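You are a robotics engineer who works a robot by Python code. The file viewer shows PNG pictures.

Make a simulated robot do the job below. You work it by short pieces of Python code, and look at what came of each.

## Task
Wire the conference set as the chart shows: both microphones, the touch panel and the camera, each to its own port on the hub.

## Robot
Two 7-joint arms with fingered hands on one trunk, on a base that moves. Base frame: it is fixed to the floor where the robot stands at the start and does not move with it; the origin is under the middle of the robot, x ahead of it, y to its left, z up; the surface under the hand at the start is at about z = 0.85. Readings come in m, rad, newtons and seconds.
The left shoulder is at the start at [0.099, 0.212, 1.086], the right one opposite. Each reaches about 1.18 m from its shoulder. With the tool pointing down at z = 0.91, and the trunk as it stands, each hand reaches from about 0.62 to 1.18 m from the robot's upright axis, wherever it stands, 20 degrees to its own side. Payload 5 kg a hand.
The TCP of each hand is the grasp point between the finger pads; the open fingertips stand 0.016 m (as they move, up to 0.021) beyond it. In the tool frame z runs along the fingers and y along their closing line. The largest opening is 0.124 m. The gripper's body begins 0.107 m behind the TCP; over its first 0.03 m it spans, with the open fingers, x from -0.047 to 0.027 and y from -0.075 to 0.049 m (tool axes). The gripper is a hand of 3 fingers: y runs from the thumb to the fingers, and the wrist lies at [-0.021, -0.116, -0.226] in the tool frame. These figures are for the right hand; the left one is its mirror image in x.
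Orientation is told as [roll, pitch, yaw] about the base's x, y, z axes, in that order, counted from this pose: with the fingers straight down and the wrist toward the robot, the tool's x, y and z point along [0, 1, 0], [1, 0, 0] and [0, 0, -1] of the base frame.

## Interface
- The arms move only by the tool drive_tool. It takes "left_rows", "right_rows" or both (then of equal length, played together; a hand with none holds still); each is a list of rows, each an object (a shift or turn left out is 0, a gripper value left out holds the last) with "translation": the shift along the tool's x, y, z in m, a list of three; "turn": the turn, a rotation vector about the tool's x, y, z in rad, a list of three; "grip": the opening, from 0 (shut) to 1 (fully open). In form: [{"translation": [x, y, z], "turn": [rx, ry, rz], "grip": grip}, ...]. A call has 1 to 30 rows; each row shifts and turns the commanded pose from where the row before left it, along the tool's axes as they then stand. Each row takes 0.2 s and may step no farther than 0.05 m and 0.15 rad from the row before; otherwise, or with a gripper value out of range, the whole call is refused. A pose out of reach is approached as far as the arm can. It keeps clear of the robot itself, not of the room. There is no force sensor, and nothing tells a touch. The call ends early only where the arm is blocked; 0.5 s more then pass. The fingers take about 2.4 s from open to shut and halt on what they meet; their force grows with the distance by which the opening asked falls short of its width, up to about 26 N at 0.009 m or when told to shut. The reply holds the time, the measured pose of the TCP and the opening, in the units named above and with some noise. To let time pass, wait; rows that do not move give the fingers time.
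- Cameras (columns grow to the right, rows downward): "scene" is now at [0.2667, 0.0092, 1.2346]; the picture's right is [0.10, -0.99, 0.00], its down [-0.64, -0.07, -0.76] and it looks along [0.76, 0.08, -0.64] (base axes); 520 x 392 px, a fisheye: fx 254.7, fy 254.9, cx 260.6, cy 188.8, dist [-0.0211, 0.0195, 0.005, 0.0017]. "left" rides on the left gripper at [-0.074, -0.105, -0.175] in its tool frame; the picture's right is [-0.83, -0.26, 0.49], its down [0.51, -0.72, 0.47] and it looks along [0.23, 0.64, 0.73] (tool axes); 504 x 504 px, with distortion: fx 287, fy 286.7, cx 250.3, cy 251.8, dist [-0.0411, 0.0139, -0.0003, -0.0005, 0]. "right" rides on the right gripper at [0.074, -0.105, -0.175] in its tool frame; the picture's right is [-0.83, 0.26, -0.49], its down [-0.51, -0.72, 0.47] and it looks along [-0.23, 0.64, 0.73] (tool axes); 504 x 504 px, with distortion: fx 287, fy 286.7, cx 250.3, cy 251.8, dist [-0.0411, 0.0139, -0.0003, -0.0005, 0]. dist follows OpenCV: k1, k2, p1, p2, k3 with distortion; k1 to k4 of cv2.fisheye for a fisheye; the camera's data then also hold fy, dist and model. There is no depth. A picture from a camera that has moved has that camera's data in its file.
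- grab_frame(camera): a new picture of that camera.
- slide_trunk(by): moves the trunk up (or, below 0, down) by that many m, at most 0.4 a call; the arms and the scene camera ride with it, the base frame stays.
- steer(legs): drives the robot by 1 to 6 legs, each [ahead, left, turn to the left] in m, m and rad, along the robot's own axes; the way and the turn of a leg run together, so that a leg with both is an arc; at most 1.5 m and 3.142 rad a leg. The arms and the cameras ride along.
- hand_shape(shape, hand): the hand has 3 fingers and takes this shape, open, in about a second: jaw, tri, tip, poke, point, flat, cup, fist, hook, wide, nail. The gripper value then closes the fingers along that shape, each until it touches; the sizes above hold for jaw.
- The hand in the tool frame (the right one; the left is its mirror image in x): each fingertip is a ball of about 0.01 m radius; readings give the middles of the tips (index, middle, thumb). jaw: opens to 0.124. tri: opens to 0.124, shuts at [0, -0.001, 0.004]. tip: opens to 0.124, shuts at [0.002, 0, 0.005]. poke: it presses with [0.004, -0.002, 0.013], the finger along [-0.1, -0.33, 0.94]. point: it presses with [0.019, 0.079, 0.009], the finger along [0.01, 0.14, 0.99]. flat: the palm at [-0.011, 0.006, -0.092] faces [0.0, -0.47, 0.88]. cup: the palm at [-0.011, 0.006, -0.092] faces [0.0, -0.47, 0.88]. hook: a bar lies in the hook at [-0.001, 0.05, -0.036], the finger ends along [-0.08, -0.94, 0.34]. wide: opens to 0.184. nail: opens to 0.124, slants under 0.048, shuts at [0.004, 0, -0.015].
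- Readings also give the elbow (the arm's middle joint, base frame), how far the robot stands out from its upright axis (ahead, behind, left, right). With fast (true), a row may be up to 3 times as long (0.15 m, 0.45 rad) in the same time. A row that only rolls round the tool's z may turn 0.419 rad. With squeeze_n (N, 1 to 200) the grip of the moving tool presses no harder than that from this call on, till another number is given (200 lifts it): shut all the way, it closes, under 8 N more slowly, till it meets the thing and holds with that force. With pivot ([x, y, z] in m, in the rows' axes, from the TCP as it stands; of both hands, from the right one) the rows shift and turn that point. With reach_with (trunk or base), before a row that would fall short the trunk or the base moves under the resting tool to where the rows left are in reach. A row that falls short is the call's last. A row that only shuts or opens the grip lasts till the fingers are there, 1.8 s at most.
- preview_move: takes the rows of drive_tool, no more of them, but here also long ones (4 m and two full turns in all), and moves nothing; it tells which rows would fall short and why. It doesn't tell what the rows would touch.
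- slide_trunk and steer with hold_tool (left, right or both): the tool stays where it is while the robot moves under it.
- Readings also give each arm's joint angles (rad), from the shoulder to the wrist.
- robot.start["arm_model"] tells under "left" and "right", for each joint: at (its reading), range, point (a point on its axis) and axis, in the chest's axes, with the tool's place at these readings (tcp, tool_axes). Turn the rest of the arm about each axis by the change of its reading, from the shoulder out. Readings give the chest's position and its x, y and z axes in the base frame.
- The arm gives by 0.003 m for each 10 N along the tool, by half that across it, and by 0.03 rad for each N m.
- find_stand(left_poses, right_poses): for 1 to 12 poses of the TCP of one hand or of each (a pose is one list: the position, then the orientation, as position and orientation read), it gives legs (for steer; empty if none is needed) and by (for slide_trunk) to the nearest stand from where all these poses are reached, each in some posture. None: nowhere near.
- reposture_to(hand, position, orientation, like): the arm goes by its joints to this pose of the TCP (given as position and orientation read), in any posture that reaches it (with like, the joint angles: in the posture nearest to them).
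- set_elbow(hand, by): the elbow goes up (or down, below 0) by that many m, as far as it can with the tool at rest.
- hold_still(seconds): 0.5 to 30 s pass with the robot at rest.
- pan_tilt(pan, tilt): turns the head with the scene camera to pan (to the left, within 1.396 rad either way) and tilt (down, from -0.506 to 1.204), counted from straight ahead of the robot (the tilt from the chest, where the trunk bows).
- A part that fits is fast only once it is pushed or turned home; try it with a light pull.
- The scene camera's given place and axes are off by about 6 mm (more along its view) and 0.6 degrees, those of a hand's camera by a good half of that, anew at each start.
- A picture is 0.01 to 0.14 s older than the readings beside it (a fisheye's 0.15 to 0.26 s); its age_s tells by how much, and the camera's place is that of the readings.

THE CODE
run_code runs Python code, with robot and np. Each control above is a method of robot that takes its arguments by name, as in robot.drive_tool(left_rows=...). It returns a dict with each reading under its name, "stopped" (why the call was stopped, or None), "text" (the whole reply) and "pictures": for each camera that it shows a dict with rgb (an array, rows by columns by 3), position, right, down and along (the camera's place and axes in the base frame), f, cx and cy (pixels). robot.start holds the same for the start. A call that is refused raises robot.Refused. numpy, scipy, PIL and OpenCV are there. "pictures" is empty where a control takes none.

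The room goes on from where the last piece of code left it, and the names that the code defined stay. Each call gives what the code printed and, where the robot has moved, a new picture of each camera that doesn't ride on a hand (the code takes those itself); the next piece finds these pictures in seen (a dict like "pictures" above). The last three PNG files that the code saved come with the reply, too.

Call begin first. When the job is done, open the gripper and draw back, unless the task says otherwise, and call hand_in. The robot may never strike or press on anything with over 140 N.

Request:
begin()

```text
The code runs in /workdir/runs/start0.
t: 0.0
left_position: [0.684, 0.2891, 1.077]
left_orientation: [0.001, -0.002, 0.0]
left_grip_width: 0.1237
left_shape: jaw
left_fingertips: [[-0.0092, 0.0709, 0.0029], [0.0154, 0.0712, 0.0041], [-0.0006, -0.0716, 0.0017]]
left_joint angles: [1.742, 0.834, -0.408, 2.087, 1.051, -2.011, 0.721]
left_elbow: [0.4112, 0.5546, 0.9683]
right_position: [0.6082, -0.334, 1.1484]
right_orientation: [0.001, 0.0, 0.001]
right_grip_width: 0.1234
right_shape: jaw
right_fingertips: [[0.0084, 0.0708, 0.0037], [-0.0159, 0.0719, 0.0049], [-0.0007, -0.0718, 0.0021]]
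right_joint angles: [0.611, 2.107, 0.438, 2.135, 1.787, -1.11, 0.799]
right_elbow: [0.1355, -0.6174, 1.3437]
trunk travel left (down, up): [-0.275, 0.288]
robot x, y, heading: [-0.002, 0.0012, -0.003]
stands out: [0.78, 0.297, 0.653, 0.712]
chest position: [0.0823, 0.0005, 1.0979]
chest axes: [[0.8074, 0.0, -0.59], [0.0, 1.0, 0.0], [0.59, 0.0, 0.8074]]
head pan, tilt: [0.103, 0.7]
at 0 s; pictures: scene
```

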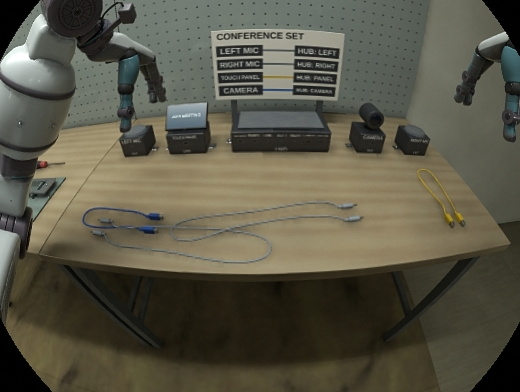

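```python
import os, json, time
from PIL import Image
import cv2
print(robot.start.keys())
print({k:v for k,v in robot.start.items() if k not in('pictures','text')})
def save(p,name,scale=2,crop=None):
    im=Image.fromarray(p['rgb'])
    if crop: im=im.crop(crop)
    im=im.resize((int(im.width*scale),int(im.height*scale)),Image.LANCZOS); im.save(name)
P={}
for c in ['scene','left','right']:
    r=robot.grab_frame(camera=c)
    P[c]=r['pictures'][c]
    print({k:v for k,v in P[c].items() if k!='rgb'})
    save(P[c],c+'.png',3 if c=='scene' else 2)
```

```text
dict_keys(['stopped', 'text', 't', 'left_position', 'left_orientation', 'left_grip_width', 'left_shape', 'left_fingertips', 'left_joint angles', 'left_elbow', 'right_position', 'right_orientation', 'right_grip_width', 'right_shape', 'right_fingertips', 'right_joint angles', 'right_elbow', 'trunk travel left (down, up)', 'robot x, y, heading', 'stands out', 'chest position', 'chest axes', 'head pan, tilt', 'pictures', 'arm_model'])
{'stopped': None, 't': 0.0, 'left_position': [0.684, 0.2891, 1.077], 'left_orientation': [0.001, -0.002, 0.0], 'left_grip_width': 0.1237, 'left_shape': 'jaw', 'left_fingertips': [[-0.0092, 0.0709, 0.0029], [0.0154, 0.0712, 0.0041], [-0.0006, -0.0716, 0.0017]], 'left_joint angles': [1.742, 0.834, -0.408, 2.087, 1.051, -2.011, 0.721], 'left_elbow': [0.4112, 0.5546, 0.9683], 'right_position': [0.6082, -0.334, 1.1484], 'right_orientation': [0.001, 0.0, 0.001], 'right_grip_width': 0.1234, 'right_shape': 'jaw', 'right_fingertips': [[0.0084, 0.0708, 0.0037], [-0.0159, 0.0719, 0.0049], [-0.0007, -0.0718, 0.0021]], 'right_joint angles': [0.611, 2.107, 0.438, 2.135, 1.787, -1.11, 0.799], 'right_elbow': [0.1355, -0.6174, 1.3437], 'trunk travel left (down, up)': [-0.275, 0.288], 'robot x, y, heading':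 [-0.002, 0.0012, -0.003], 'stands out': [0.78, 0.297, 0.653, 0.712], 'chest position': [0.0823, 0.0005, 1.0979], 'chest axes': [[0.8074, 0.0, -0.59], [0.0, 1.0, 0.0], [0.59, 0.0, 0.8074]], 'head pan, tilt': [0.103, 0.7], 'arm_model': {'left': {'at': [1.74166, 0.83357, -0.40876, 2.08654, 1.05086, -2.0101, 0.72117], 'range': [[-1.15192, 2.96706], [-0.40143, 2.56563], [-2.56563, 2.56563], [0.03491, 2.51327], [-2.86234, 2.86234], [-2.00713, 2.00713], [-3.00197, 3.00197]], 'point': [[0.02, 0.1279, 0.0], [0.02, 0.2117, 0.0], [0.1151, 0.318, 0.0164], [0.3417, 0.5563, 0.0889], [0.3351, 0.4903, 0.2188], [0.272, 0.3108, 0.4511], [0.3246, 0.3108, 0.4352]], 'axis': [[0.0, -1.0, 0.0], [-0.17, 0.0, 0.9854], [-0.6624, -0.7404, -0.1143], [0.7371, -0.6168, -0.2762], [0.2101, 0.5976, -0.7738], [-0.1913, -0.751, -0.632], [-0.9571, 0.0, 0.2897]], 'slides': [False, False, False, False, False, False, False], 'tcp': [0.4985, 0.2895, 0.3374], 'tool_axes': [[0.0, 1.0, 0.0], [0.8074, 0.0, 0.59], [0.59, 0.0, -0.8074]]}, 'right': {'at': [0.61034, 2.10574, 0.43808, 2.13471, 1.78774, -1.10933, 0.80006], 'range': [[-1.15192, 2.96706], [-0.40143, 2.56563], [-2.56563, 2.56563], [0.03491, 2.51327], [-2.86234, 2.86234], [-2.00713, 2.00713], [-3.00197, 3.00197]], 'point': [[0.02, -0.128, 0.0], [0.02, -0.2117, 0.0], [-0.0219, -0.3352, 0.0599], [-0.1007, -0.6155, 0.2292], [-0.0136, -0.5467, 0.3237], [0.1686, -0.3537, 0.4643], [0.2212, -0.3537, 0.4484]], 'axis': [[0.0, -1.0, 0.0], [-0.8194, 0.0, -0.5732], [-0.2922, -0.8603, 0.4177], [-0.7941, 0.4617, 0.3953], [0.6066, 0.6426, 0.4681], [0.208, -0.6966, 0.6867], [0.9571, 0.0002, -0.2896]], 'slides': [False, False, False, False, False, False, False], 'tcp': [0.3951, -0.3323, 0.3506], 'tool_axes': [[-0.0003, 1.0, -0.0001], [0.8073, 0.0003, 0.5901], [0.5901, 0.0001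, -0.8073]]}}}
{'position': array([0.2667, 0.0092, 1.2346]), 'right': array([ 0.1032, -0.9947,  0.    ]), 'down': array([-0.6413, -0.0666, -0.7644]), 'along': array([ 0.7603,  0.0789, -0.6447]), 'f': 254.7, 'cx': 260.6, 'cy': 188.8, 'fy': 254.9, 'dist': array([-0.0211,  0.0195,  0.005 ,  0.0017]), 'model': 'fisheye', 'age_s': 0.226}
{'position': array([0.5793, 0.2171, 1.2511]), 'right': array([-0.2622, -0.8301, -0.4921]), 'down': array([-0.7228,  0.5069, -0.4698]), 'along': array([ 0.6394,  0.2324, -0.7329]), 'f': 287.0, 'cx': 250.3, 'cy': 251.8, 'fy': 286.7, 'dist': array([-0.0411,  0.0139, -0.0003, -0.0005,  0.    ]), 'model': 'radial', 'age_s': 0.048}
{'position': array([ 0.5031, -0.2579,  1.3219]), 'right': array([ 0.263 , -0.8299,  0.492 ]), 'down': array([-0.7217, -0.5077, -0.4706]), 'along': array([ 0.6404, -0.2313, -0.7324]), 'f': 287.0, 'cx': 250.3, 'cy': 251.8, 'fy': 286.7, 'dist': array([-0.0411,  0.0139, -0.0003, -0.0005,  0.    ]), 'model': 'radial', 'age_s': 0.035}
at 0 s; pictures: scene.png, left.png, right.png
```

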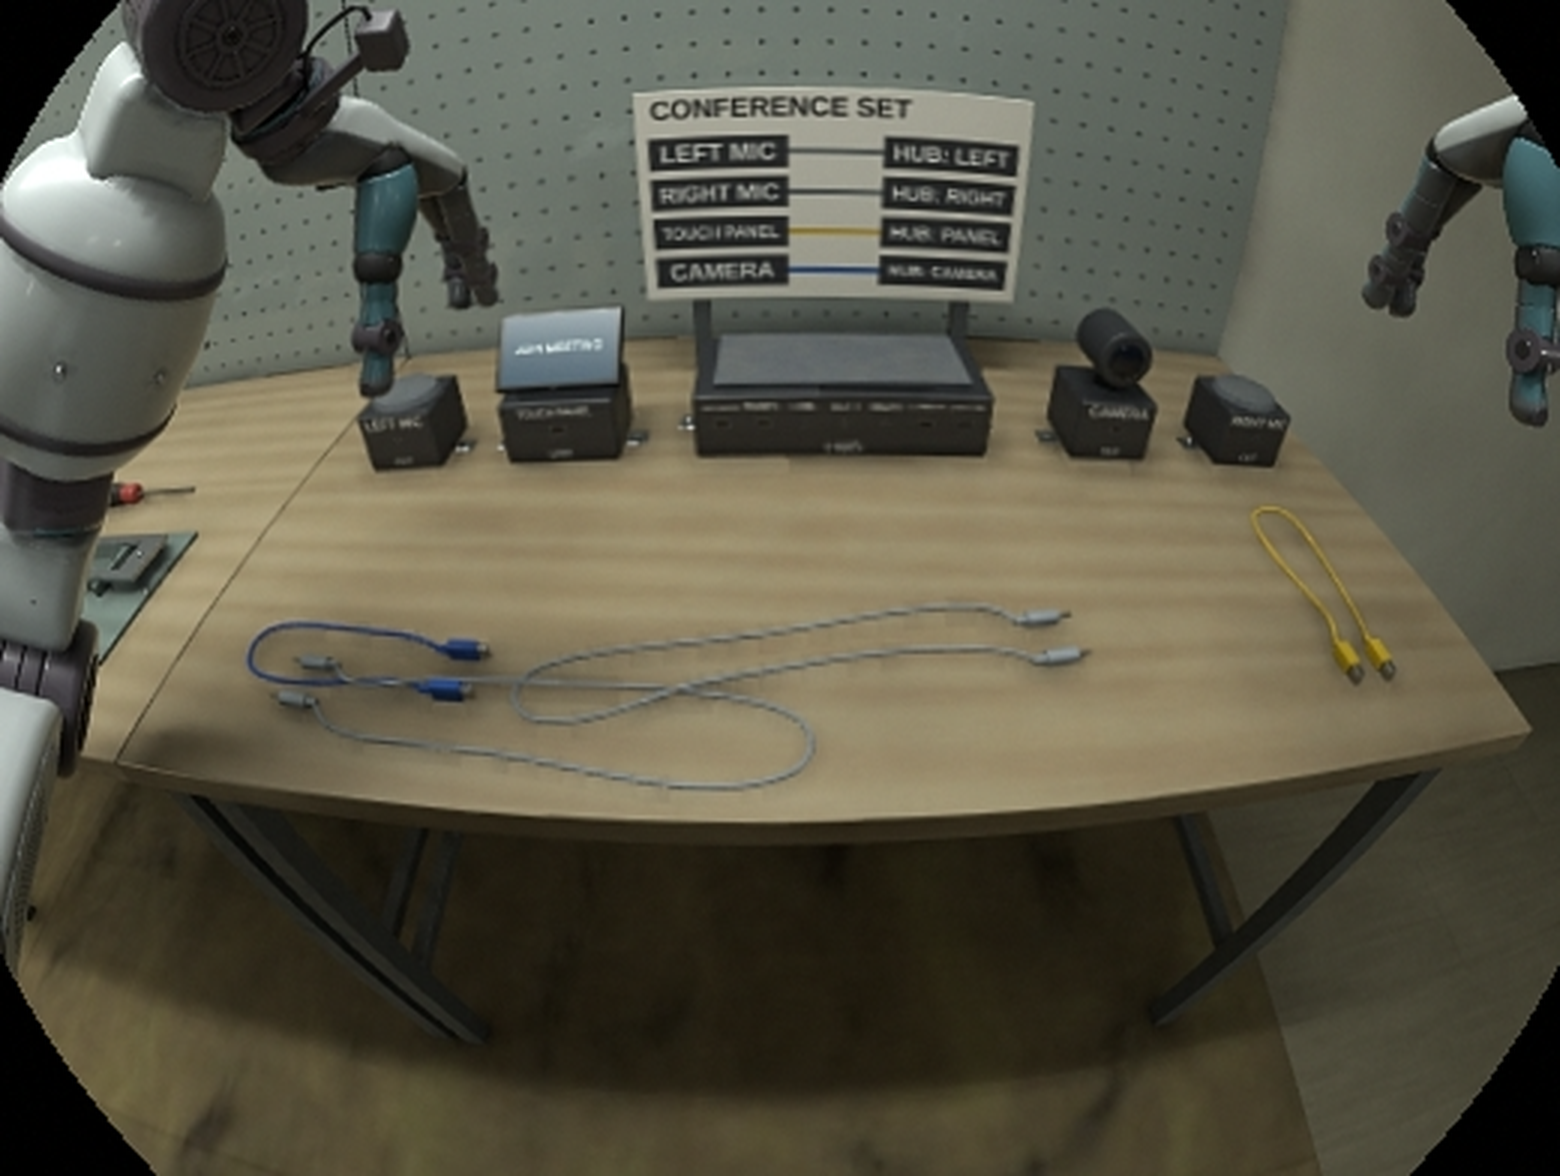

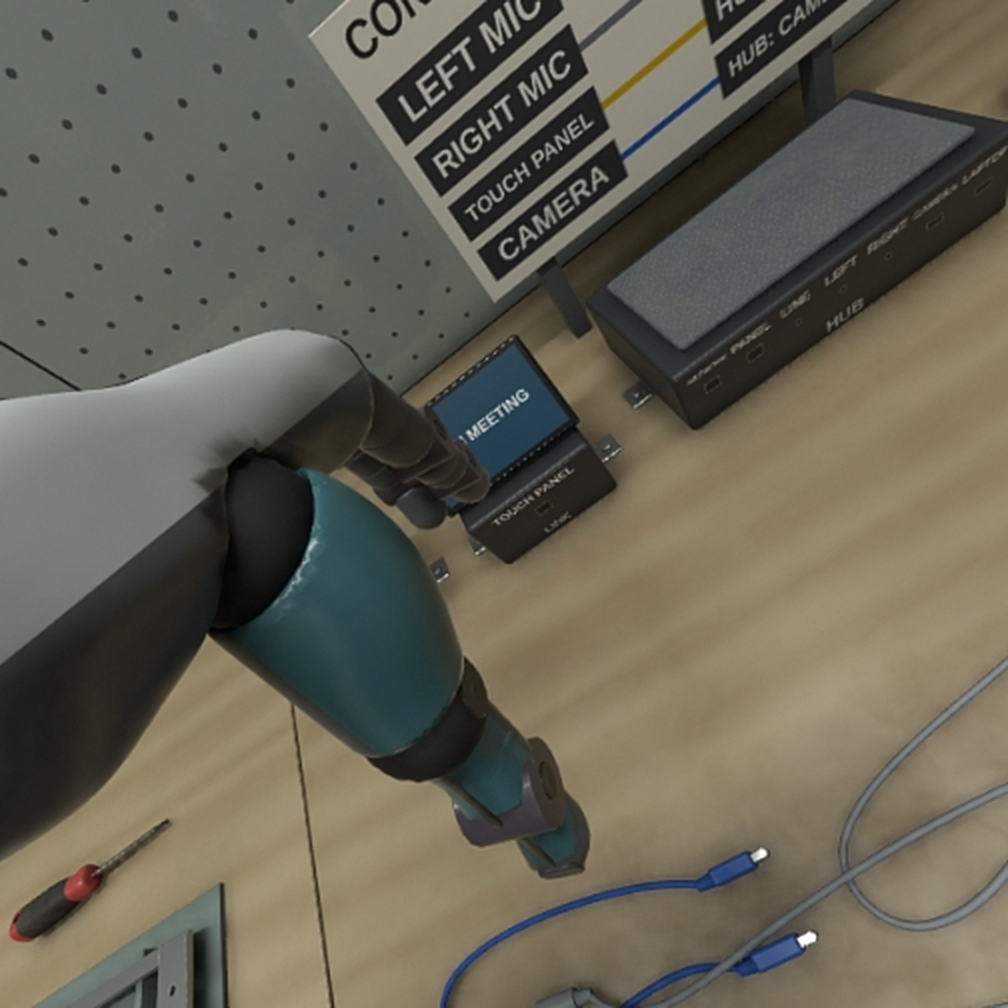

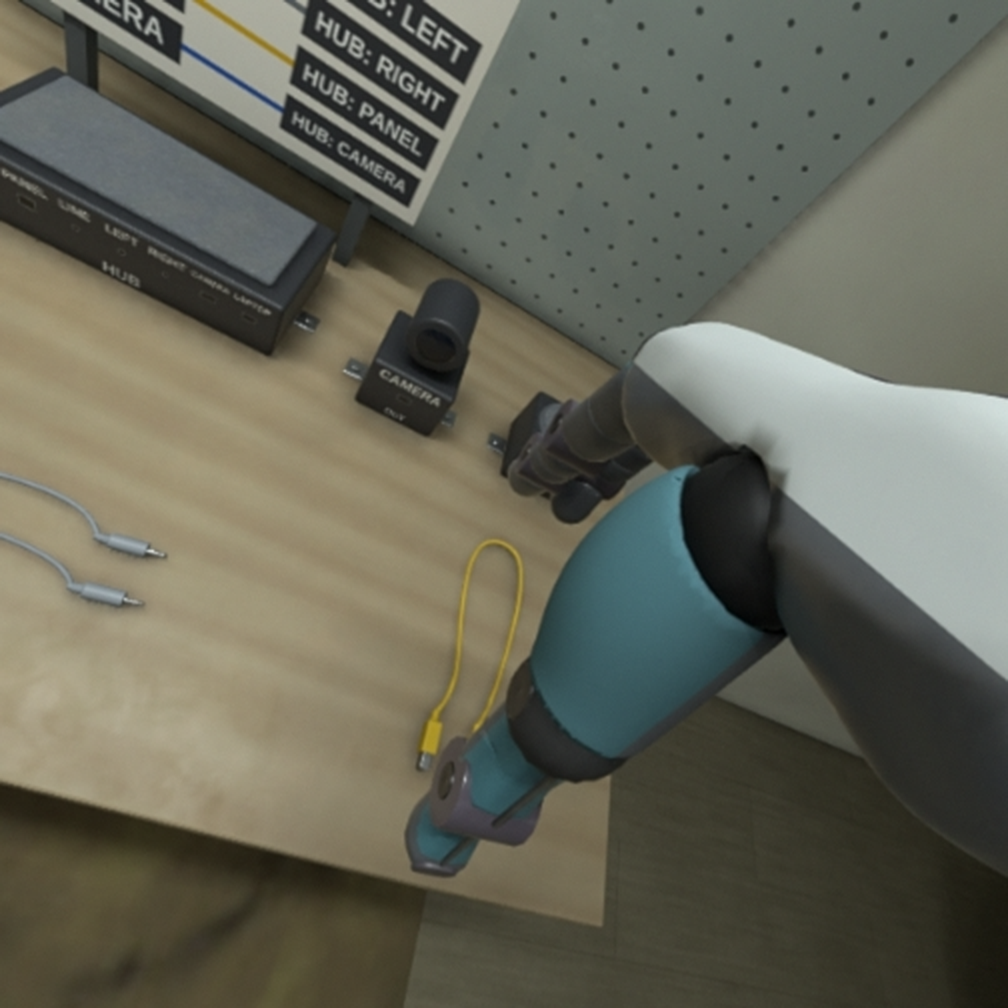

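```python
lib = r'''
import numpy as np, cv2, time, pickle
from PIL import Image, ImageDraw
from scipy.spatial.transform import Rotation as Rot
np.set_printoptions(precision=4,suppress=True,linewidth=160)
R0=np.array([[0,1,0],[1,0,0],[0,0,-1.]]).T
def o2R(o): return Rot.from_euler('xyz',o).as_matrix()@R0
def R2o(R): return Rot.from_matrix(R@R0.T).as_euler('xyz')
def unit(v):
    v=np.array(v,float); return v/np.linalg.norm(v)
def camR(p):
    M=np.array([p['right'],p['down'],p['along']]).T
    u,s,vt=np.linalg.svd(M); return u@vt
def Kof(p): return np.array([[p['f'],0,p['cx']],[0,p.get('fy',p['f']),p['cy']],[0,0,1.]])
def ray(p,uv):
    a=np.array(uv,float).reshape(-1,1,2)
    if p['model']=='fisheye': n=cv2.fisheye.undistortPoints(a,Kof(p),np.array(p['dist']))
    else: n=cv2.undistortPointsIter(a,Kof(p),np.array(p['dist']),None,None,(3,50,1e-10))
    n=n.reshape(-1,2); d=np.c_[n,np.ones(len(n))]@camR(p).T
    d/=np.linalg.norm(d,axis=1)[:,None]
    return d[0] if np.ndim(uv)==1 else d
def proj(p,X):
    Xc=(np.array(X,float).reshape(-1,3)-p['position'])@camR(p)
    if p['model']=='fisheye': uv,_=cv2.fisheye.projectPoints(Xc.reshape(-1,1,3),np.zeros(3),np.zeros(3),Kof(p),np.array(p['dist']))
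    else: uv,_=cv2.projectPoints(Xc.reshape(-1,1,3),np.zeros(3),np.zeros(3),Kof(p),np.array(p['dist']))
    uv=uv.reshape(-1,2)
    return uv[0] if np.ndim(X)==1 else uv
def onplane(p,uv,val,ax=2):
    d=ray(p,uv); t=(val-p['position'][ax])/d[...,ax]
    return p['position']+d*(t[...,None] if np.ndim(t) else t)
def tri(obs):
    A=np.zeros((3,3));b=np.zeros(3)
    for p,uv in obs:
        d=ray(p,uv);M=np.eye(3)-np.outer(d,d);A+=M;b+=M@p['position']
    X=np.linalg.solve(A,b)
    return X,[np.round(proj(p,X)-np.array(uv),1) for p,uv in obs]
def save(p,name,scale=2,crop=None,gamma=1.0,marks=None,grid=0):
    a=p['rgb'] if isinstance(p,dict) else p
    if gamma!=1: a=(255*(a/255.)**gamma).astype(np.uint8)
    im=Image.fromarray(a); x0=y0=0
    if crop: crop=[int(c) for c in crop]; im=im.crop(crop); x0,y0=crop[:2]
    w,h=im.size
    im=im.resize((int(w*scale),int(h*scale)),Image.BICUBIC)
    d=ImageDraw.Draw(im)
    if grid:
        for x in range(-(-x0//grid)*grid,x0+w,grid):
            X=(x-x0+.5)*scale; d.line([X,0,X,8],fill=(255,255,0)); d.text((X+2,8),str(x),fill=(255,255,0))
        for y in range(-(-y0//grid)*grid,y0+h,grid):
            Y=(y-y0+.5)*scale; d.line([0,Y,8,Y],fill=(255,255,0)); d.text((10,Y-5),str(y),fill=(255,255,0))
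    if marks is not None:
        for m in marks:
            X=(m[0]-x0+.5)*scale;Y=(m[1]-y0+.5)*scale
            d.ellipse([X-2,Y-2,X+2,Y+2],outline=(255,0,0))
    if name: im.save(name)
    return im
'''
open('lib.py','w').write(lib); exec(lib)
def s3(u,v): return ((u+.5)/3-.5,(v+.5)/3-.5)
def s2(u,v): return ((u+.5)/2-.5,(v+.5)/2-.5)
S,L,Rr=P['scene'],P['left'],P['right']
print('hub bl',tri([(S,s3(696,455)),(L,s2(695,430))]))
print('hub br',tri([(S,s3(988,455)),(Rr,s2(270,354))]))
print('blue1 tip',tri([(S,s3(490,651)),(L,s2(767,852))]))
print('blue2 tip',tri([(S,s3(472,690)),(L,s2(815,937))]))
print('g tip',tri([(S,s3(1071,614)),(Rr,s2(166,555))]))
print('g tip',tri([(S,s3(1091,653)),(Rr,s2(144,603))]))
print('y tip',tri([(S,s3(1358,683)),(Rr,s2(423,770))]))
print('panel port',tri([(S,s3(765,423)),(L,s2(755,353)),(Rr,s2(27,202))]))
print('cam port',tri([(S,s3(930,424)),(L,s2(935,221)),(Rr,s2(208,297))]))
for n,uv in dict(lmicL=(375,470),lmicR=(445,466),tpL=(510,461),tpR=(621,459),camL=(1070,458),camR=(1146,459),rmL=(1210,463),rmR=(1276,466),tabFL=(120,763),tabFR=(1530,730),tabBR=(1218,356),yloop=(1270,507),bloop=(250,660),gA1=(315,662),gA2=(295,699),gAloop=(812,740),gBloop=(515,695)).items():
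    print(n,onplane(S,s3(*uv),0.85))
```

```text
hub bl (array([0.8956, 0.1605, 0.839 ]), [array([ 0., -0.]), array([-0. ,  0.1])])
hub br (array([ 0.9169, -0.1238,  0.8528]), [array([-1.2, -1.8]), array([0.5, 3.2])])
blue1 tip (array([0.6031, 0.2626, 0.8493]), [array([-1.8,  0.5]), array([ 1.9, -3.3])])
blue2 tip (array([0.5617, 0.2593, 0.8537]), [array([-2. ,  0.5]), array([ 2.1, -3.9])])
g tip (array([ 0.6858, -0.1658,  0.8541]), [array([-0.6, -0.7]), array([0.3, 1.4])])
g tip (array([ 0.6464, -0.1747,  0.853 ]), [array([-0.7, -0.7]), array([0.3, 1.5])])
y tip (array([ 0.6273, -0.4231,  0.8469]), [array([0.1, 0. ]), array([-0. , -0.1])])
panel port (array([0.8902, 0.0961, 0.888 ]), [array([-1.9, -2.1]), array([1.4, 0.5]), array([2.6, 3.8])])
cam port (array([ 0.9083, -0.0596,  0.8878]), [array([-1.8, -2.1]), array([1.4, 1. ]), array([1.7, 3. ])])
lmicL [0.834  0.4996 0.85  ]
lmicR [0.8439 0.4148 0.85  ]
tpL [0.8557 0.3438 0.85  ]
tpR [0.8654 0.2283 0.85  ]
camL [ 0.9206 -0.2146  0.85  ]
camR [ 0.9349 -0.3045  0.85  ]
rmL [ 0.9426 -0.3864  0.85  ]
rmR [ 0.9555 -0.4821  0.85  ]
tabFL [0.4353 0.5399 0.85  ]
tabFR [ 0.5698 -0.6107  0.85  ]
tabBR [ 1.2673 -0.5324  0.85  ]
yloop [ 0.8677 -0.4322  0.85  ]
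bloop [0.5603 0.473  0.85  ]
gA1 [0.5698 0.4051 0.85  ]
gA2 [0.5316 0.402  0.85  ]
gAloop [0.5558 0.0208 0.85  ]
gBloop [0.5672 0.2241 0.85  ]
at 0 s; pictures: none, as the robot has not moved
```

```python
lib2 = r'''
FR=globals().get('FR',[])
def rd():
    r=robot.grab_frame(camera='scene'); return r
def pose(r,h): return np.array(r[h+'_position']),o2R(r[h+'_orientation'])
def snap(c,n=1,tag=''):
    rs=[robot.grab_frame(camera=c) for i in range(n)]
    p=dict(rs[-1]['pictures'][c])
    if n>1:
        p['rgb']=np.mean([r['pictures'][c]['rgb'].astype(float) for r in rs],0).round().astype(np.uint8)
        for k in('position','right','down','along'): p[k]=np.mean([r['pictures'][c][k] for r in rs],0)
    p['cam']=c;p['tag']=tag;p['id']=len(FR)
    for h in('left','right'):
        if h+'_position' in rs[-1]:
            p[h+'_p']=np.mean([r[h+'_position'] for r in rs],0)
            p[h+'_R']=Rot.from_matrix([o2R(r[h+'_orientation']) for r in rs]).mean().as_matrix()
    FR.append(p); return p
'''
exec(lib2)
for i in range(5):
    r=robot.grab_frame(camera='right'); p=r['pictures']['right']
    print(p['position'],p['along'],p['right'],r.get('right_position'),r.get('right_orientation'),r.get('t'))
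print(r.keys()); print(r['text'])
r=robot.hold_still(seconds=0.5); print(r['text'])
r=robot.preview_move(right_rows=[{'translation':[0,0,0.05]}]); print(r['text']); print(r.keys())
```

```text
[ 0.5031 -0.2579  1.3219] [ 0.6404 -0.2313 -0.7324] [ 0.263  -0.8299  0.492 ] None None None
[ 0.5031 -0.2579  1.3219] [ 0.6404 -0.2313 -0.7324] [ 0.263  -0.8299  0.492 ] None None None
[ 0.5031 -0.2579  1.3219] [ 0.6404 -0.2313 -0.7324] [ 0.263  -0.8299  0.492 ] None None None
[ 0.5031 -0.2579  1.3219] [ 0.6404 -0.2313 -0.7324] [ 0.263  -0.8299  0.492 ] None None None
[ 0.5031 -0.2579  1.3219] [ 0.6404 -0.2313 -0.7324] [ 0.263  -0.8299  0.492 ] None None None
dict_keys(['stopped', 'text', 'taken', 'pictures'])
taken
t: 0.5
left_position: [0.684, 0.289, 1.077]
left_orientation: [0.001, -0.002, 0.0]
left_grip_width: 0.1237
left_shape: jaw
left_fingertips: [[-0.0092, 0.0709, 0.0029], [0.0154, 0.0712, 0.0041], [-0.0006, -0.0716, 0.0017]]
left_joint angles: [1.742, 0.834, -0.408, 2.086, 1.051, -2.011, 0.721]
left_elbow: [0.4112, 0.5546, 0.9683]
right_position: [0.6082, -0.334, 1.1484]
right_orientation: [0.001, 0.0, 0.001]
right_grip_width: 0.1234
right_shape: jaw
right_fingertips: [[0.0084, 0.0708, 0.0037], [-0.0159, 0.0719, 0.0049], [-0.0007, -0.0718, 0.0021]]
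right_joint angles: [0.611, 2.107, 0.438, 2.135, 1.787, -1.11, 0.799]
right_elbow: [0.1381, -0.6145, 1.3408]
trunk travel left (down, up): [-0.275, 0.288]
robot x, y, heading: [-0.002, 0.0012, -0.003]
stands out: [0.78, 0.297, 0.653, 0.712]
chest position: [0.0823, 0.0005, 1.0979]
chest axes: [[0.8074, 0.0, -0.59], [0.0, 1.0, 0.0], [0.59, 0.0, 0.8074]]
head pan, tilt: [0.103, 0.7]
every row is in reach
right fingertips at the last pose, as now bent (base frame): [[0.68, -0.323, 1.094], [0.681, -0.348, 1.093], [0.537, -0.332, 1.096]]
dict_keys(['stopped', 'text', 'every row is in reach', 'right fingertips at the last pose, as now bent (base frame)', 'pictures'])
at 1 s; pictures: scene
```

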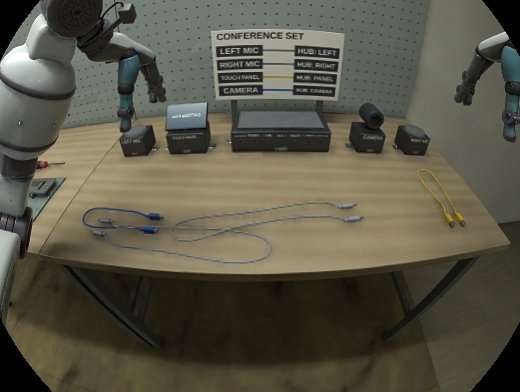

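```python
lib2 = r'''
FR=globals().get('FR',[])
ST=globals().get('ST',{})
def upd(r):
    if 'left_position' in r:
        ST.clear(); ST.update({k:v for k,v in r.items() if k!='pictures'})
    if r.get('stopped'): print('STOPPED:',r['stopped'])
    return r
def pose(h): return np.array(ST[h+'_position']),o2R(ST[h+'_orientation'])
def snap(c,n=1,tag=''):
    rs=[robot.grab_frame(camera=c) for i in range(n)]
    p=dict(rs[-1]['pictures'][c])
    if n>1:
        p['rgb']=np.mean([r['pictures'][c]['rgb'].astype(float) for r in rs],0).round().astype(np.uint8)
        for k in('position','right','down','along'): p[k]=np.mean([r['pictures'][c][k] for r in rs],0)
    p['cam']=c;p['tag']=tag;p['id']=len(FR);p['st']=dict(ST)
    FR.append(p); return p
def mkrows(p0,Ra,way,step=0.03,rot=0.1):
    rows=[];pc=np.array(p0,float);Rc=Ra
    for (p1,R1) in way:
        p1=np.array(p1,float)
        rv=Rot.from_matrix(Rc.T@R1).as_rotvec()
        n=max(1,int(np.ceil(max(np.linalg.norm(p1-pc)/step,np.linalg.norm(rv)/rot)-1e-9)))
        d=(p1-pc)/n
        for i in range(n):
            rows.append({'translation':(Rc.T@d).tolist(),'turn':(rv/n).tolist()})
            Rc=Rc@Rot.from_rotvec(rv/n).as_matrix()
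        pc=p1
    return rows
def prev(h,way,step=0.1,rot=0.3):
    p0,Ra=pose(h); rows=mkrows(p0,Ra,way,step,rot)
    r=robot.preview_move(**{h+'_rows':rows[:30]}); return r
def show(h):
    p,R=pose(h); print(h,'p',p,'o',ST[h+'_orientation'],'w',ST[h+'_grip_width'],'q',ST[h+'_joint angles'],'elb',ST[h+'_elbow'],'t',ST['t'])
def path(h,way,step=0.03,rot=0.1,grip=None,quiet=False,**kw):
    p0,Ra=pose(h); rows=mkrows(p0,Ra,way,step,rot)
    if grip is not None: rows[0]['grip']=grip
    for i in range(0,len(rows),30):
        r=upd(robot.drive_tool(**{h+'_rows':rows[i:i+30]},**kw))
        if r.get('stopped'): break
    p,R=pose(h); ep=p-np.array(way[-1][0]); er=Rot.from_matrix(R@way[-1][1].T).as_rotvec()
    if not quiet or np.linalg.norm(ep)>0.003: print(h,'at',p,'err mm',np.round(ep*1e3,1),'rot',np.round(er,3),'w',ST[h+'_grip_width'])
    return r
def move(h,p,R=None,**kw):
    if R is None: R=pose(h)[1]
    return path(h,[(p,R)],**kw)
def grip(h,g,n=1,**kw):
    r=upd(robot.drive_tool(**{h+'_rows':[{'grip':g}]*n},**kw)); print(h,'width',ST[h+'_grip_width'],'tips',ST[h+'_fingertips']); return r
'''
open('lib2.py','w').write(lib2); exec(lib2)
upd(robot.hold_still(seconds=0.5))
PSI=0.11
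tp=np.array([0.76,-0.12,0.97]); tR=o2R([0,-0.45,0.35])
r=prev('right',[(tp,tR)]); print(r['text'])
if r.get('every row is in reach') is not None or 'every row is in reach' in r['text']:
    move('right',tp,tR); show('right')
    a=snap('right',3); save(a,'a.png',2,gamma=0.7)
```

```text
every row is in reach
right fingertips at the last pose, as now bent (base frame): [[0.819, -0.088, 0.997], [0.829, -0.111, 0.996], [0.701, -0.141, 0.936]]
right at [ 0.7589 -0.1175  0.9691] err mm [-1.1  2.5 -0.9] rot [-0.006  0.001  0.   ] w 0.124
right p [ 0.7589 -0.1175  0.9691] o [-0.006, -0.447, 0.353] w 0.124 q [-0.199, 2.29, 0.77, 2.206, 0.536, -0.679, 1.649] elb [0.3636, -0.5542, 1.2939] t 3.8
at 4 s; pictures: scene, a.png
```

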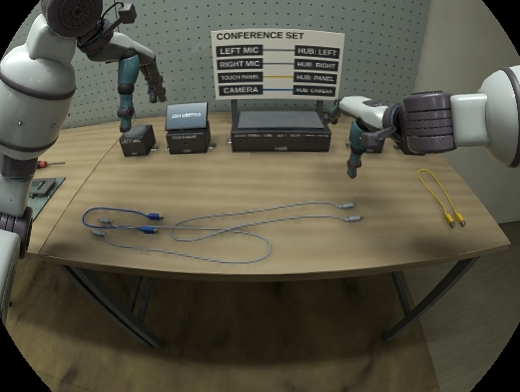

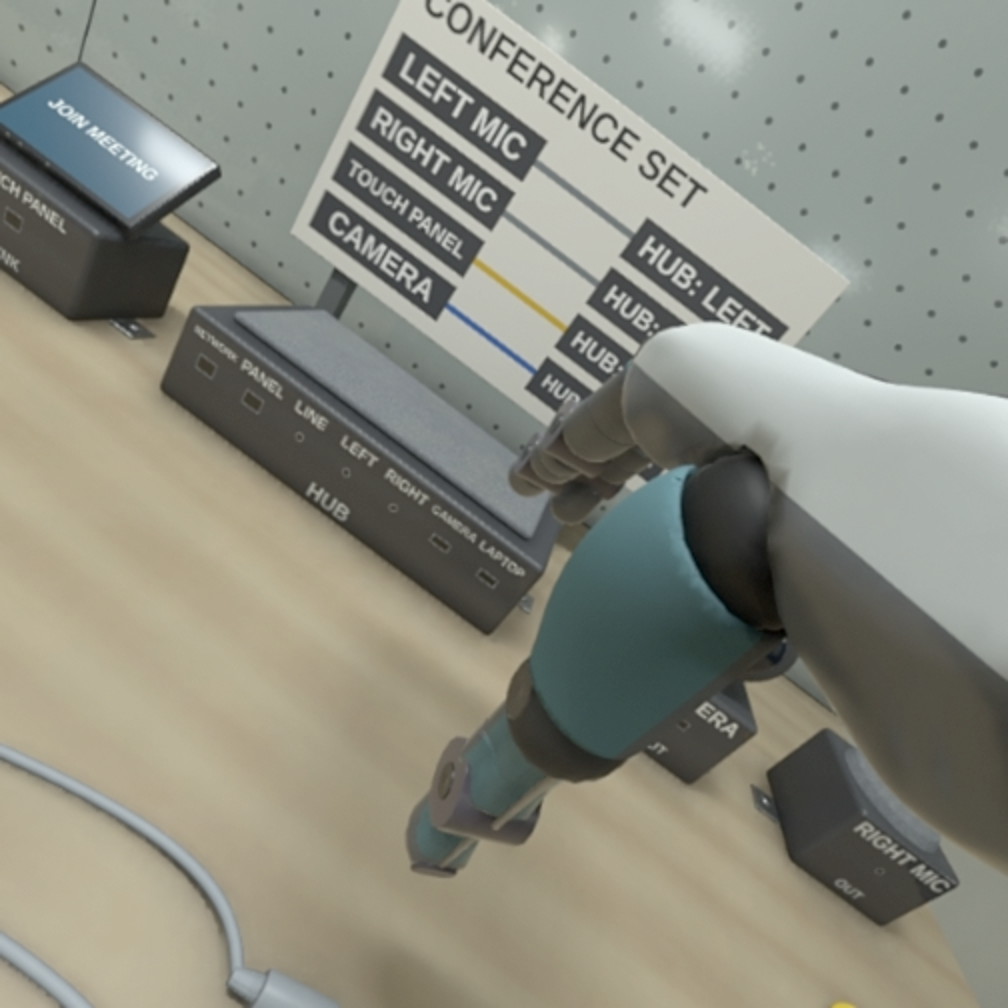

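```python
upd(robot.hold_still(seconds=0.5)); show('right')
ims=[];ims2=[]
for sh in ['jaw','tri','tip','nail']:
    upd(robot.hand_shape(shape=sh,hand='right'))
    grip('right',0.1,n=2)
    upd(robot.hold_still(seconds=0.8)); print(sh,ST['right_grip_width'],ST['right_fingertips'])
    a=snap('right',1,sh); b=snap('scene',1); c=snap('left',1)
    ims.append(np.array(save(a,None,2,crop=(180,150,430,400),gamma=0.7)))
    ims2.append(np.array(save(b,None,4,crop=(310,70,435,195),gamma=0.7)))
Image.fromarray(np.vstack([np.hstack(ims),np.hstack(ims2)])).save('a.png')
```

```text
right p [ 0.7591 -0.1174  0.9688] o [-0.006, -0.447, 0.355] w 0.124 q [-0.199, 2.288, 0.77, 2.206, 0.534, -0.679, 1.651] elb [0.362, -0.5564, 1.2906] t 4.3
right width 0.0128 tips [[0.0081, 0.015, 0.0047], [-0.016, 0.0161, 0.0056], [0.0005, -0.0174, 0.0033]]
jaw 0.0125 [[0.0081, 0.015, 0.0047], [-0.016, 0.0161, 0.0056], [0.0005, -0.0163, 0.0035]]
right width 0.0112 tips [[0.0116, 0.0158, 0.0048], [-0.0116, 0.015, 0.0053], [-0.0005, -0.0161, 0.0026]]
tri 0.0109 [[0.0116, 0.0158, 0.0048], [-0.0122, 0.0157, 0.0053], [-0.0006, -0.0166, 0.0049]]
right width 0.015 tips [[0.0033, 0.0153, 0.0052], [-0.0132, -0.0043, -0.0555], [0.0008, -0.0168, 0.0028]]
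tip 0.0147 [[0.0035, 0.0158, 0.0055], [-0.0132, -0.0043, -0.0555], [0.0008, -0.0168, 0.0028]]
right width 0.0124 tips [[0.0048, 0.0158, -0.0153], [-0.0131, -0.0035, -0.0571], [0.0036, -0.0178, -0.0177]]
nail 0.0124 [[0.0048, 0.0158, -0.014], [-0.0137, -0.0051, -0.0562], [0.003, -0.0168, -0.0164]]
at 22 s; pictures: scene, a.png
```

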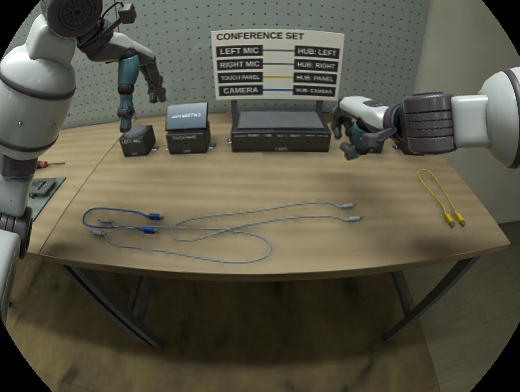

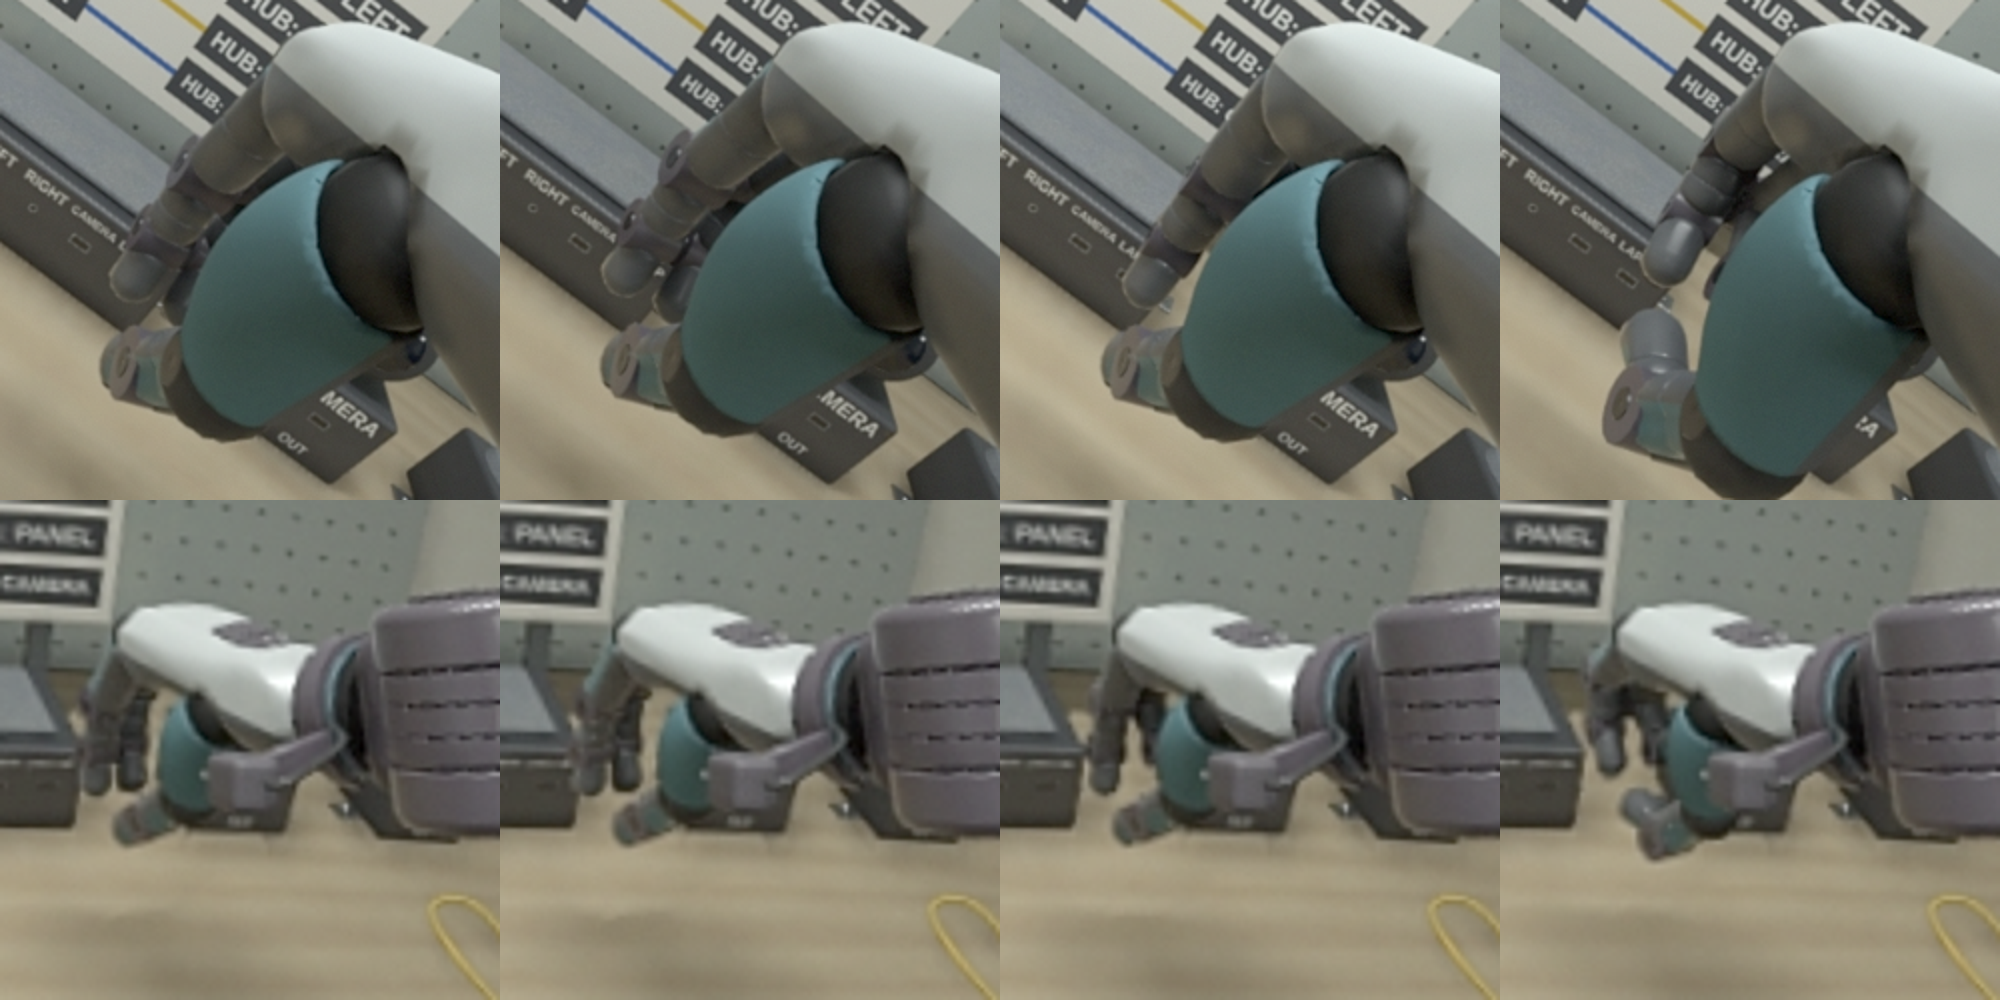

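```python
lib3=r'''
CAMT={'right':np.array([0.074,-0.105,-0.175]),'left':np.array([-0.074,-0.105,-0.175])}
def sx(h): return 1 if h=='right' else -1
def handpts(h,p,R,zmax=0.015):
    s=sx(h)
    pts=[[s*x,y,z] for x in(-0.037,0.031) for y in(-0.06,0.06) for z in(zmax,-0.159)]
    pts+=[list(np.array([s*-0.021,-0.116,-0.226])+0.06*np.array(d)) for d in np.r_[np.eye(3),-np.eye(3)]]
    pts+=[list(CAMT[h]+0.03*np.array(d)) for d in np.r_[np.eye(3),-np.eye(3)]]
    return np.array(pts)@R.T+p
def lookpose(h,X,R,dist,dirt):
    d=unit(np.array(dirt)*[sx(h),1,1]); return np.array(X)-R@(CAMT[h]+dist*d)
def ok(h,way):
    r=prev(h,way); good='every row is in reach' in r['text']
    if not good: print(r['text'])
    return good
def settle(t=0.5): upd(robot.hold_still(seconds=t))
'''
open('lib3.py','w').write(lib3); exec(lib3)
R=o2R([0.45,0.1,0]); p=lookpose('right',[0.645,-0.44,0.855],R,0.19,[0.15,0.35,0.9])
print(p,handpts('right',p,R).min(0))
if ok('right',[(p+[0,0,0.05],R),(p,R)]):
    path('right',[(p+[0,0,0.05],R),(p,R)]); settle(); show('right')
    a=snap('right',4); save(a,'a.png',2,gamma=0.8,grid=50)
    uv=proj(a,[0.645,-0.44,0.855]); save(a,'b.png',6,crop=(uv[0]-80,uv[1]-80,uv[0]+80,uv[1]+80),grid=20)
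```

```text
[ 0.6773 -0.5329  0.8066] [ 0.5216 -0.7041  0.7712]
STOPPED: stopped in row 17 (right hand): the arm was blocked; the commanded pose is now the measured one
right at [ 0.6855 -0.5379  0.8413] err mm [ 8.2 -5.  34.7] rot [ 0.001 -0.034 -0.006] w 0.0049
right p [ 0.6855 -0.5366  0.8435] o [0.454, 0.068, -0.004] w 0.0062 q [0.133, 2.344, -0.367, 1.71, 0.571, 0.51, 2.018] elb [0.2849, -0.5603, 1.3551] t 28.1
at 28 s; pictures: scene, a.png, b.png
```

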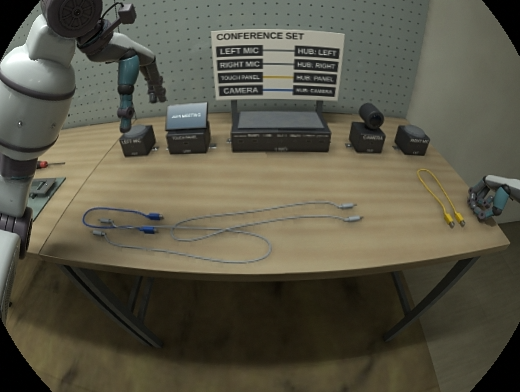

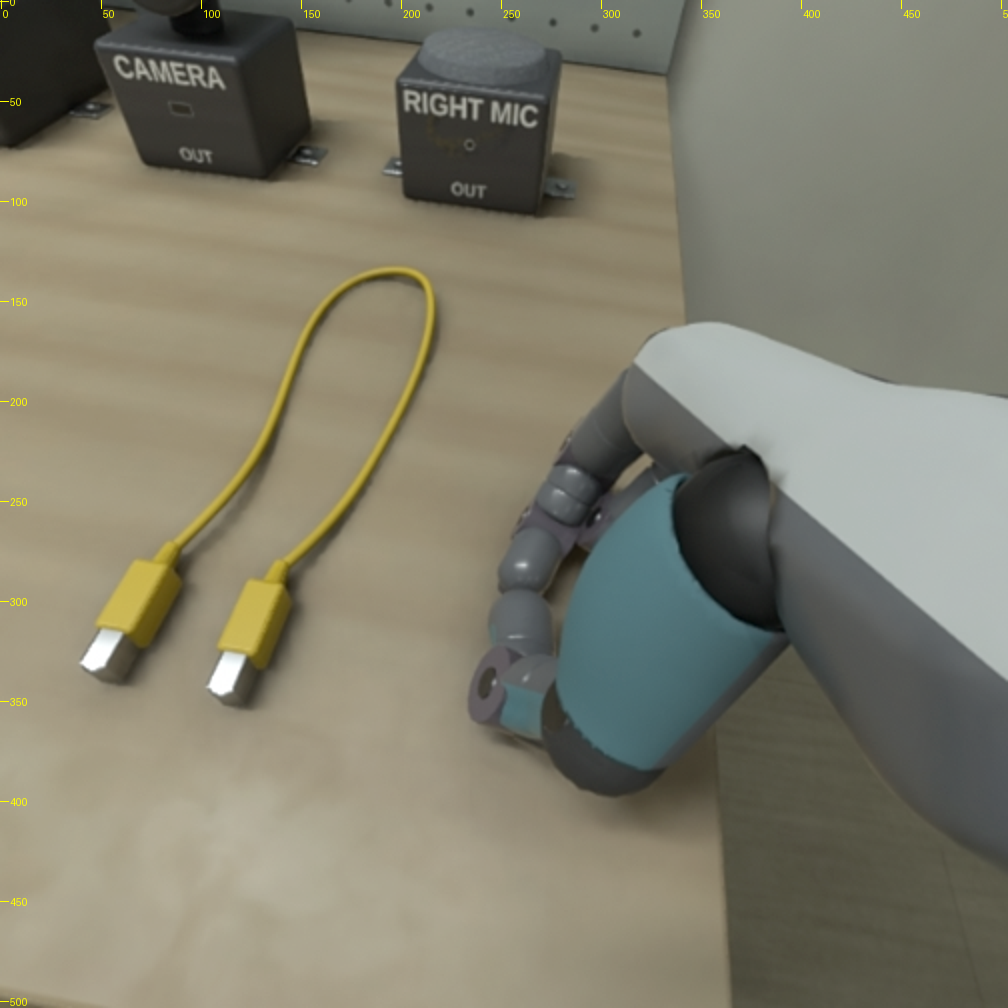

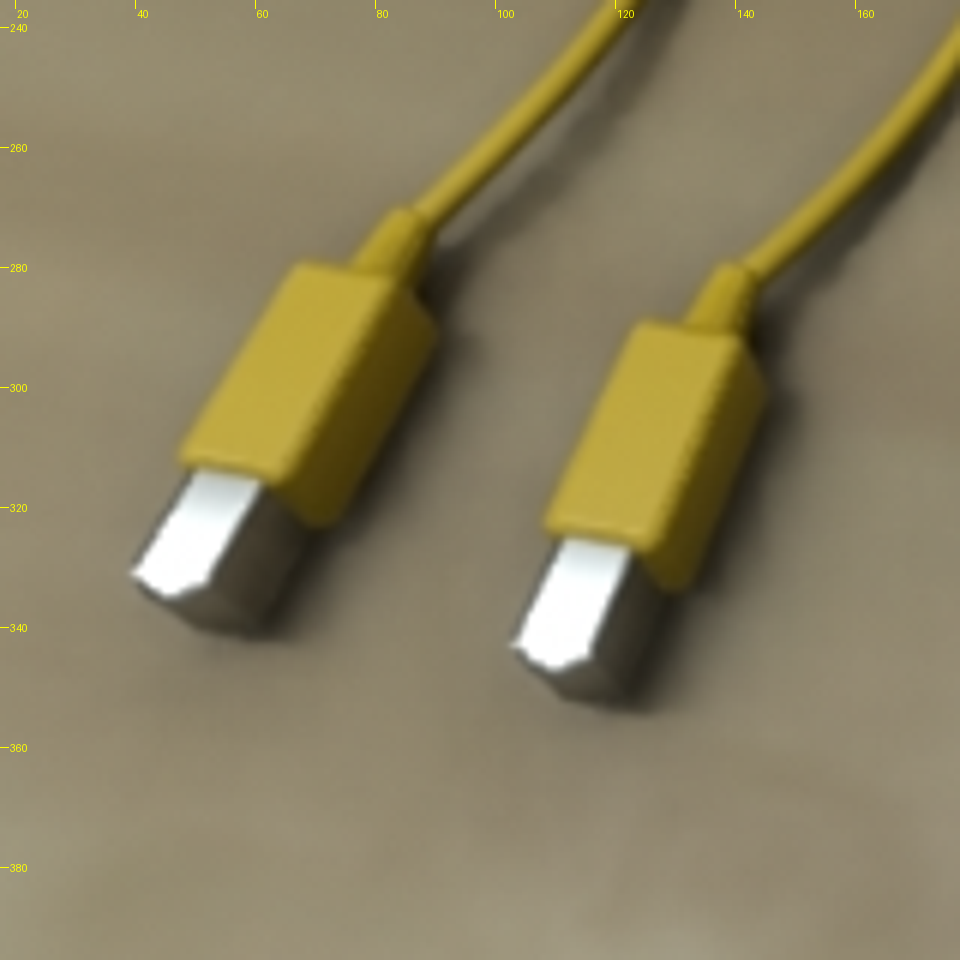

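```python
lib4=r'''
TZ=0.85
PSI=0.11
# table frame: u into the devices, v to the left
def UV(): return np.array([np.cos(PSI),np.sin(PSI),0]),np.array([-np.sin(PSI),np.cos(PSI),0])
def spheres(h):
    s=sx(h); S=[(np.array(t),0.0105) for t in ST[h+'_fingertips']]
    for x in(-0.022,0.012):
        for y,z in((0.06,-0.04),(0.06,-0.08),(0.03,-0.11),(-0.05,-0.13),(0.0,-0.14)):
            S.append((np.array([s*x,y,z]),0.02))
    S.append((np.array([0,-0.045,-0.04]),0.018)); S.append((np.array([0,-0.05,-0.085]),0.028))
    S.append((np.array([s*-0.021,-0.075,-0.17]),0.045))
    S.append((np.array([s*-0.021,-0.116,-0.226]),0.065))
    S.append((CAMT[h],0.025))
    return S
# obstacle boxes in (u,v,z): lo,hi
BOX={'hub':([0.895,-0.235,0.8],[1.05,0.075,0.92]),'chart':([1.02,-0.30,0.8],[1.10,0.15,1.25]),
     'panel':([0.885,0.12,0.8],[1.0,0.26,0.985]),'lmic':([0.88,0.31,0.8],[0.98,0.41,0.925]),
     'camera':([0.885,-0.41,0.8],[0.99,-0.31,0.985]),'rmic':([0.89,-0.59,0.8],[0.99,-0.48,0.925]),
     'wall':([1.15,-2,0],[2,2,3])}
def clear(h,p,R):
    u,v=UV(); best=(9,None)
    for i,(c,r) in enumerate(spheres(h)):
        X=R@c+p; q=np.array([X@u,X@v,X[2]])
        if q[0]>0.48-r and X[2]-r-TZ<best[0]: best=(X[2]-r-TZ,'table',i)
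        for n,(lo,hi) in BOX.items():
            d=np.linalg.norm(np.maximum(0,np.maximum(np.array(lo)-q,q-np.array(hi))))-r
            if d<best[0]: best=(d,n,i)
    return best
def wayclear(h,way):
    p,R=pose(h); rows=mkrows(p,R,way,0.01,0.05); cs=[]
    for r in rows:
        p=p+R@np.array(r['translation']); R=R@Rot.from_rotvec(r['turn']).as_matrix(); cs.append(clear(h,p,R))
    return cs
def path(h,way,step=0.03,rot=0.1,grip=None,quiet=False,margin=0.01,check=True,**kw):
    p0,Ra=pose(h)
    c0=clear(h,p0,Ra); cm=min(wayclear(h,way),key=lambda c:c[0])
    if cm[0]<min(margin,c0[0]-0.0005): raise Exception('too close: %s'%(cm,))
    if check:
        r=prev(h,way)
        if 'every row is in reach' not in r['text']: raise Exception(r['text'])
    rows=mkrows(p0,Ra,way,step,rot)
    if grip is not None: rows[0]['grip']=grip
    for i in range(0,len(rows),30):
        r=upd(robot.drive_tool(**{h+'_rows':rows[i:i+30]},**kw))
        if r.get('stopped'): raise Exception('stopped: '+r['text'])
    p,R=pose(h); ep=p-np.array(way[-1][0]); er=Rot.from_matrix(R@way[-1][1].T).as_rotvec()
    if not quiet or np.linalg.norm(ep)>0.003: print(h,'at',p,'err mm',np.round(ep*1e3,1),'rot',np.round(er,3),'w',ST[h+'_grip_width'],'clear %.3f'%cm[0],cm[1:])
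    return r
'''
open('lib4.py','w').write(lib4); exec(lib4)
p,R=pose('right'); print(clear('right',p,R), [R@np.array(t)+p for t in ST['right_fingertips']])
move('right',p+[0,0,0.06]); settle()
a2=snap('right',4); save(a2,'a.png',2,gamma=0.8,grid=50)
```

```text
(np.float64(-0.004338040328210169), 'table', 3) [array([ 0.696 , -0.5386,  0.8626]), array([ 0.6858, -0.5788,  0.902 ]), array([ 0.6754, -0.5416,  0.8632])]
right at [ 0.6865 -0.5378  0.8995] err mm [ 1.  -1.2 -4. ] rot [-0.002  0.001  0.   ] w 0.0126 clear 0.006 ('table', 3)
at 30 s; pictures: scene, a.png
```

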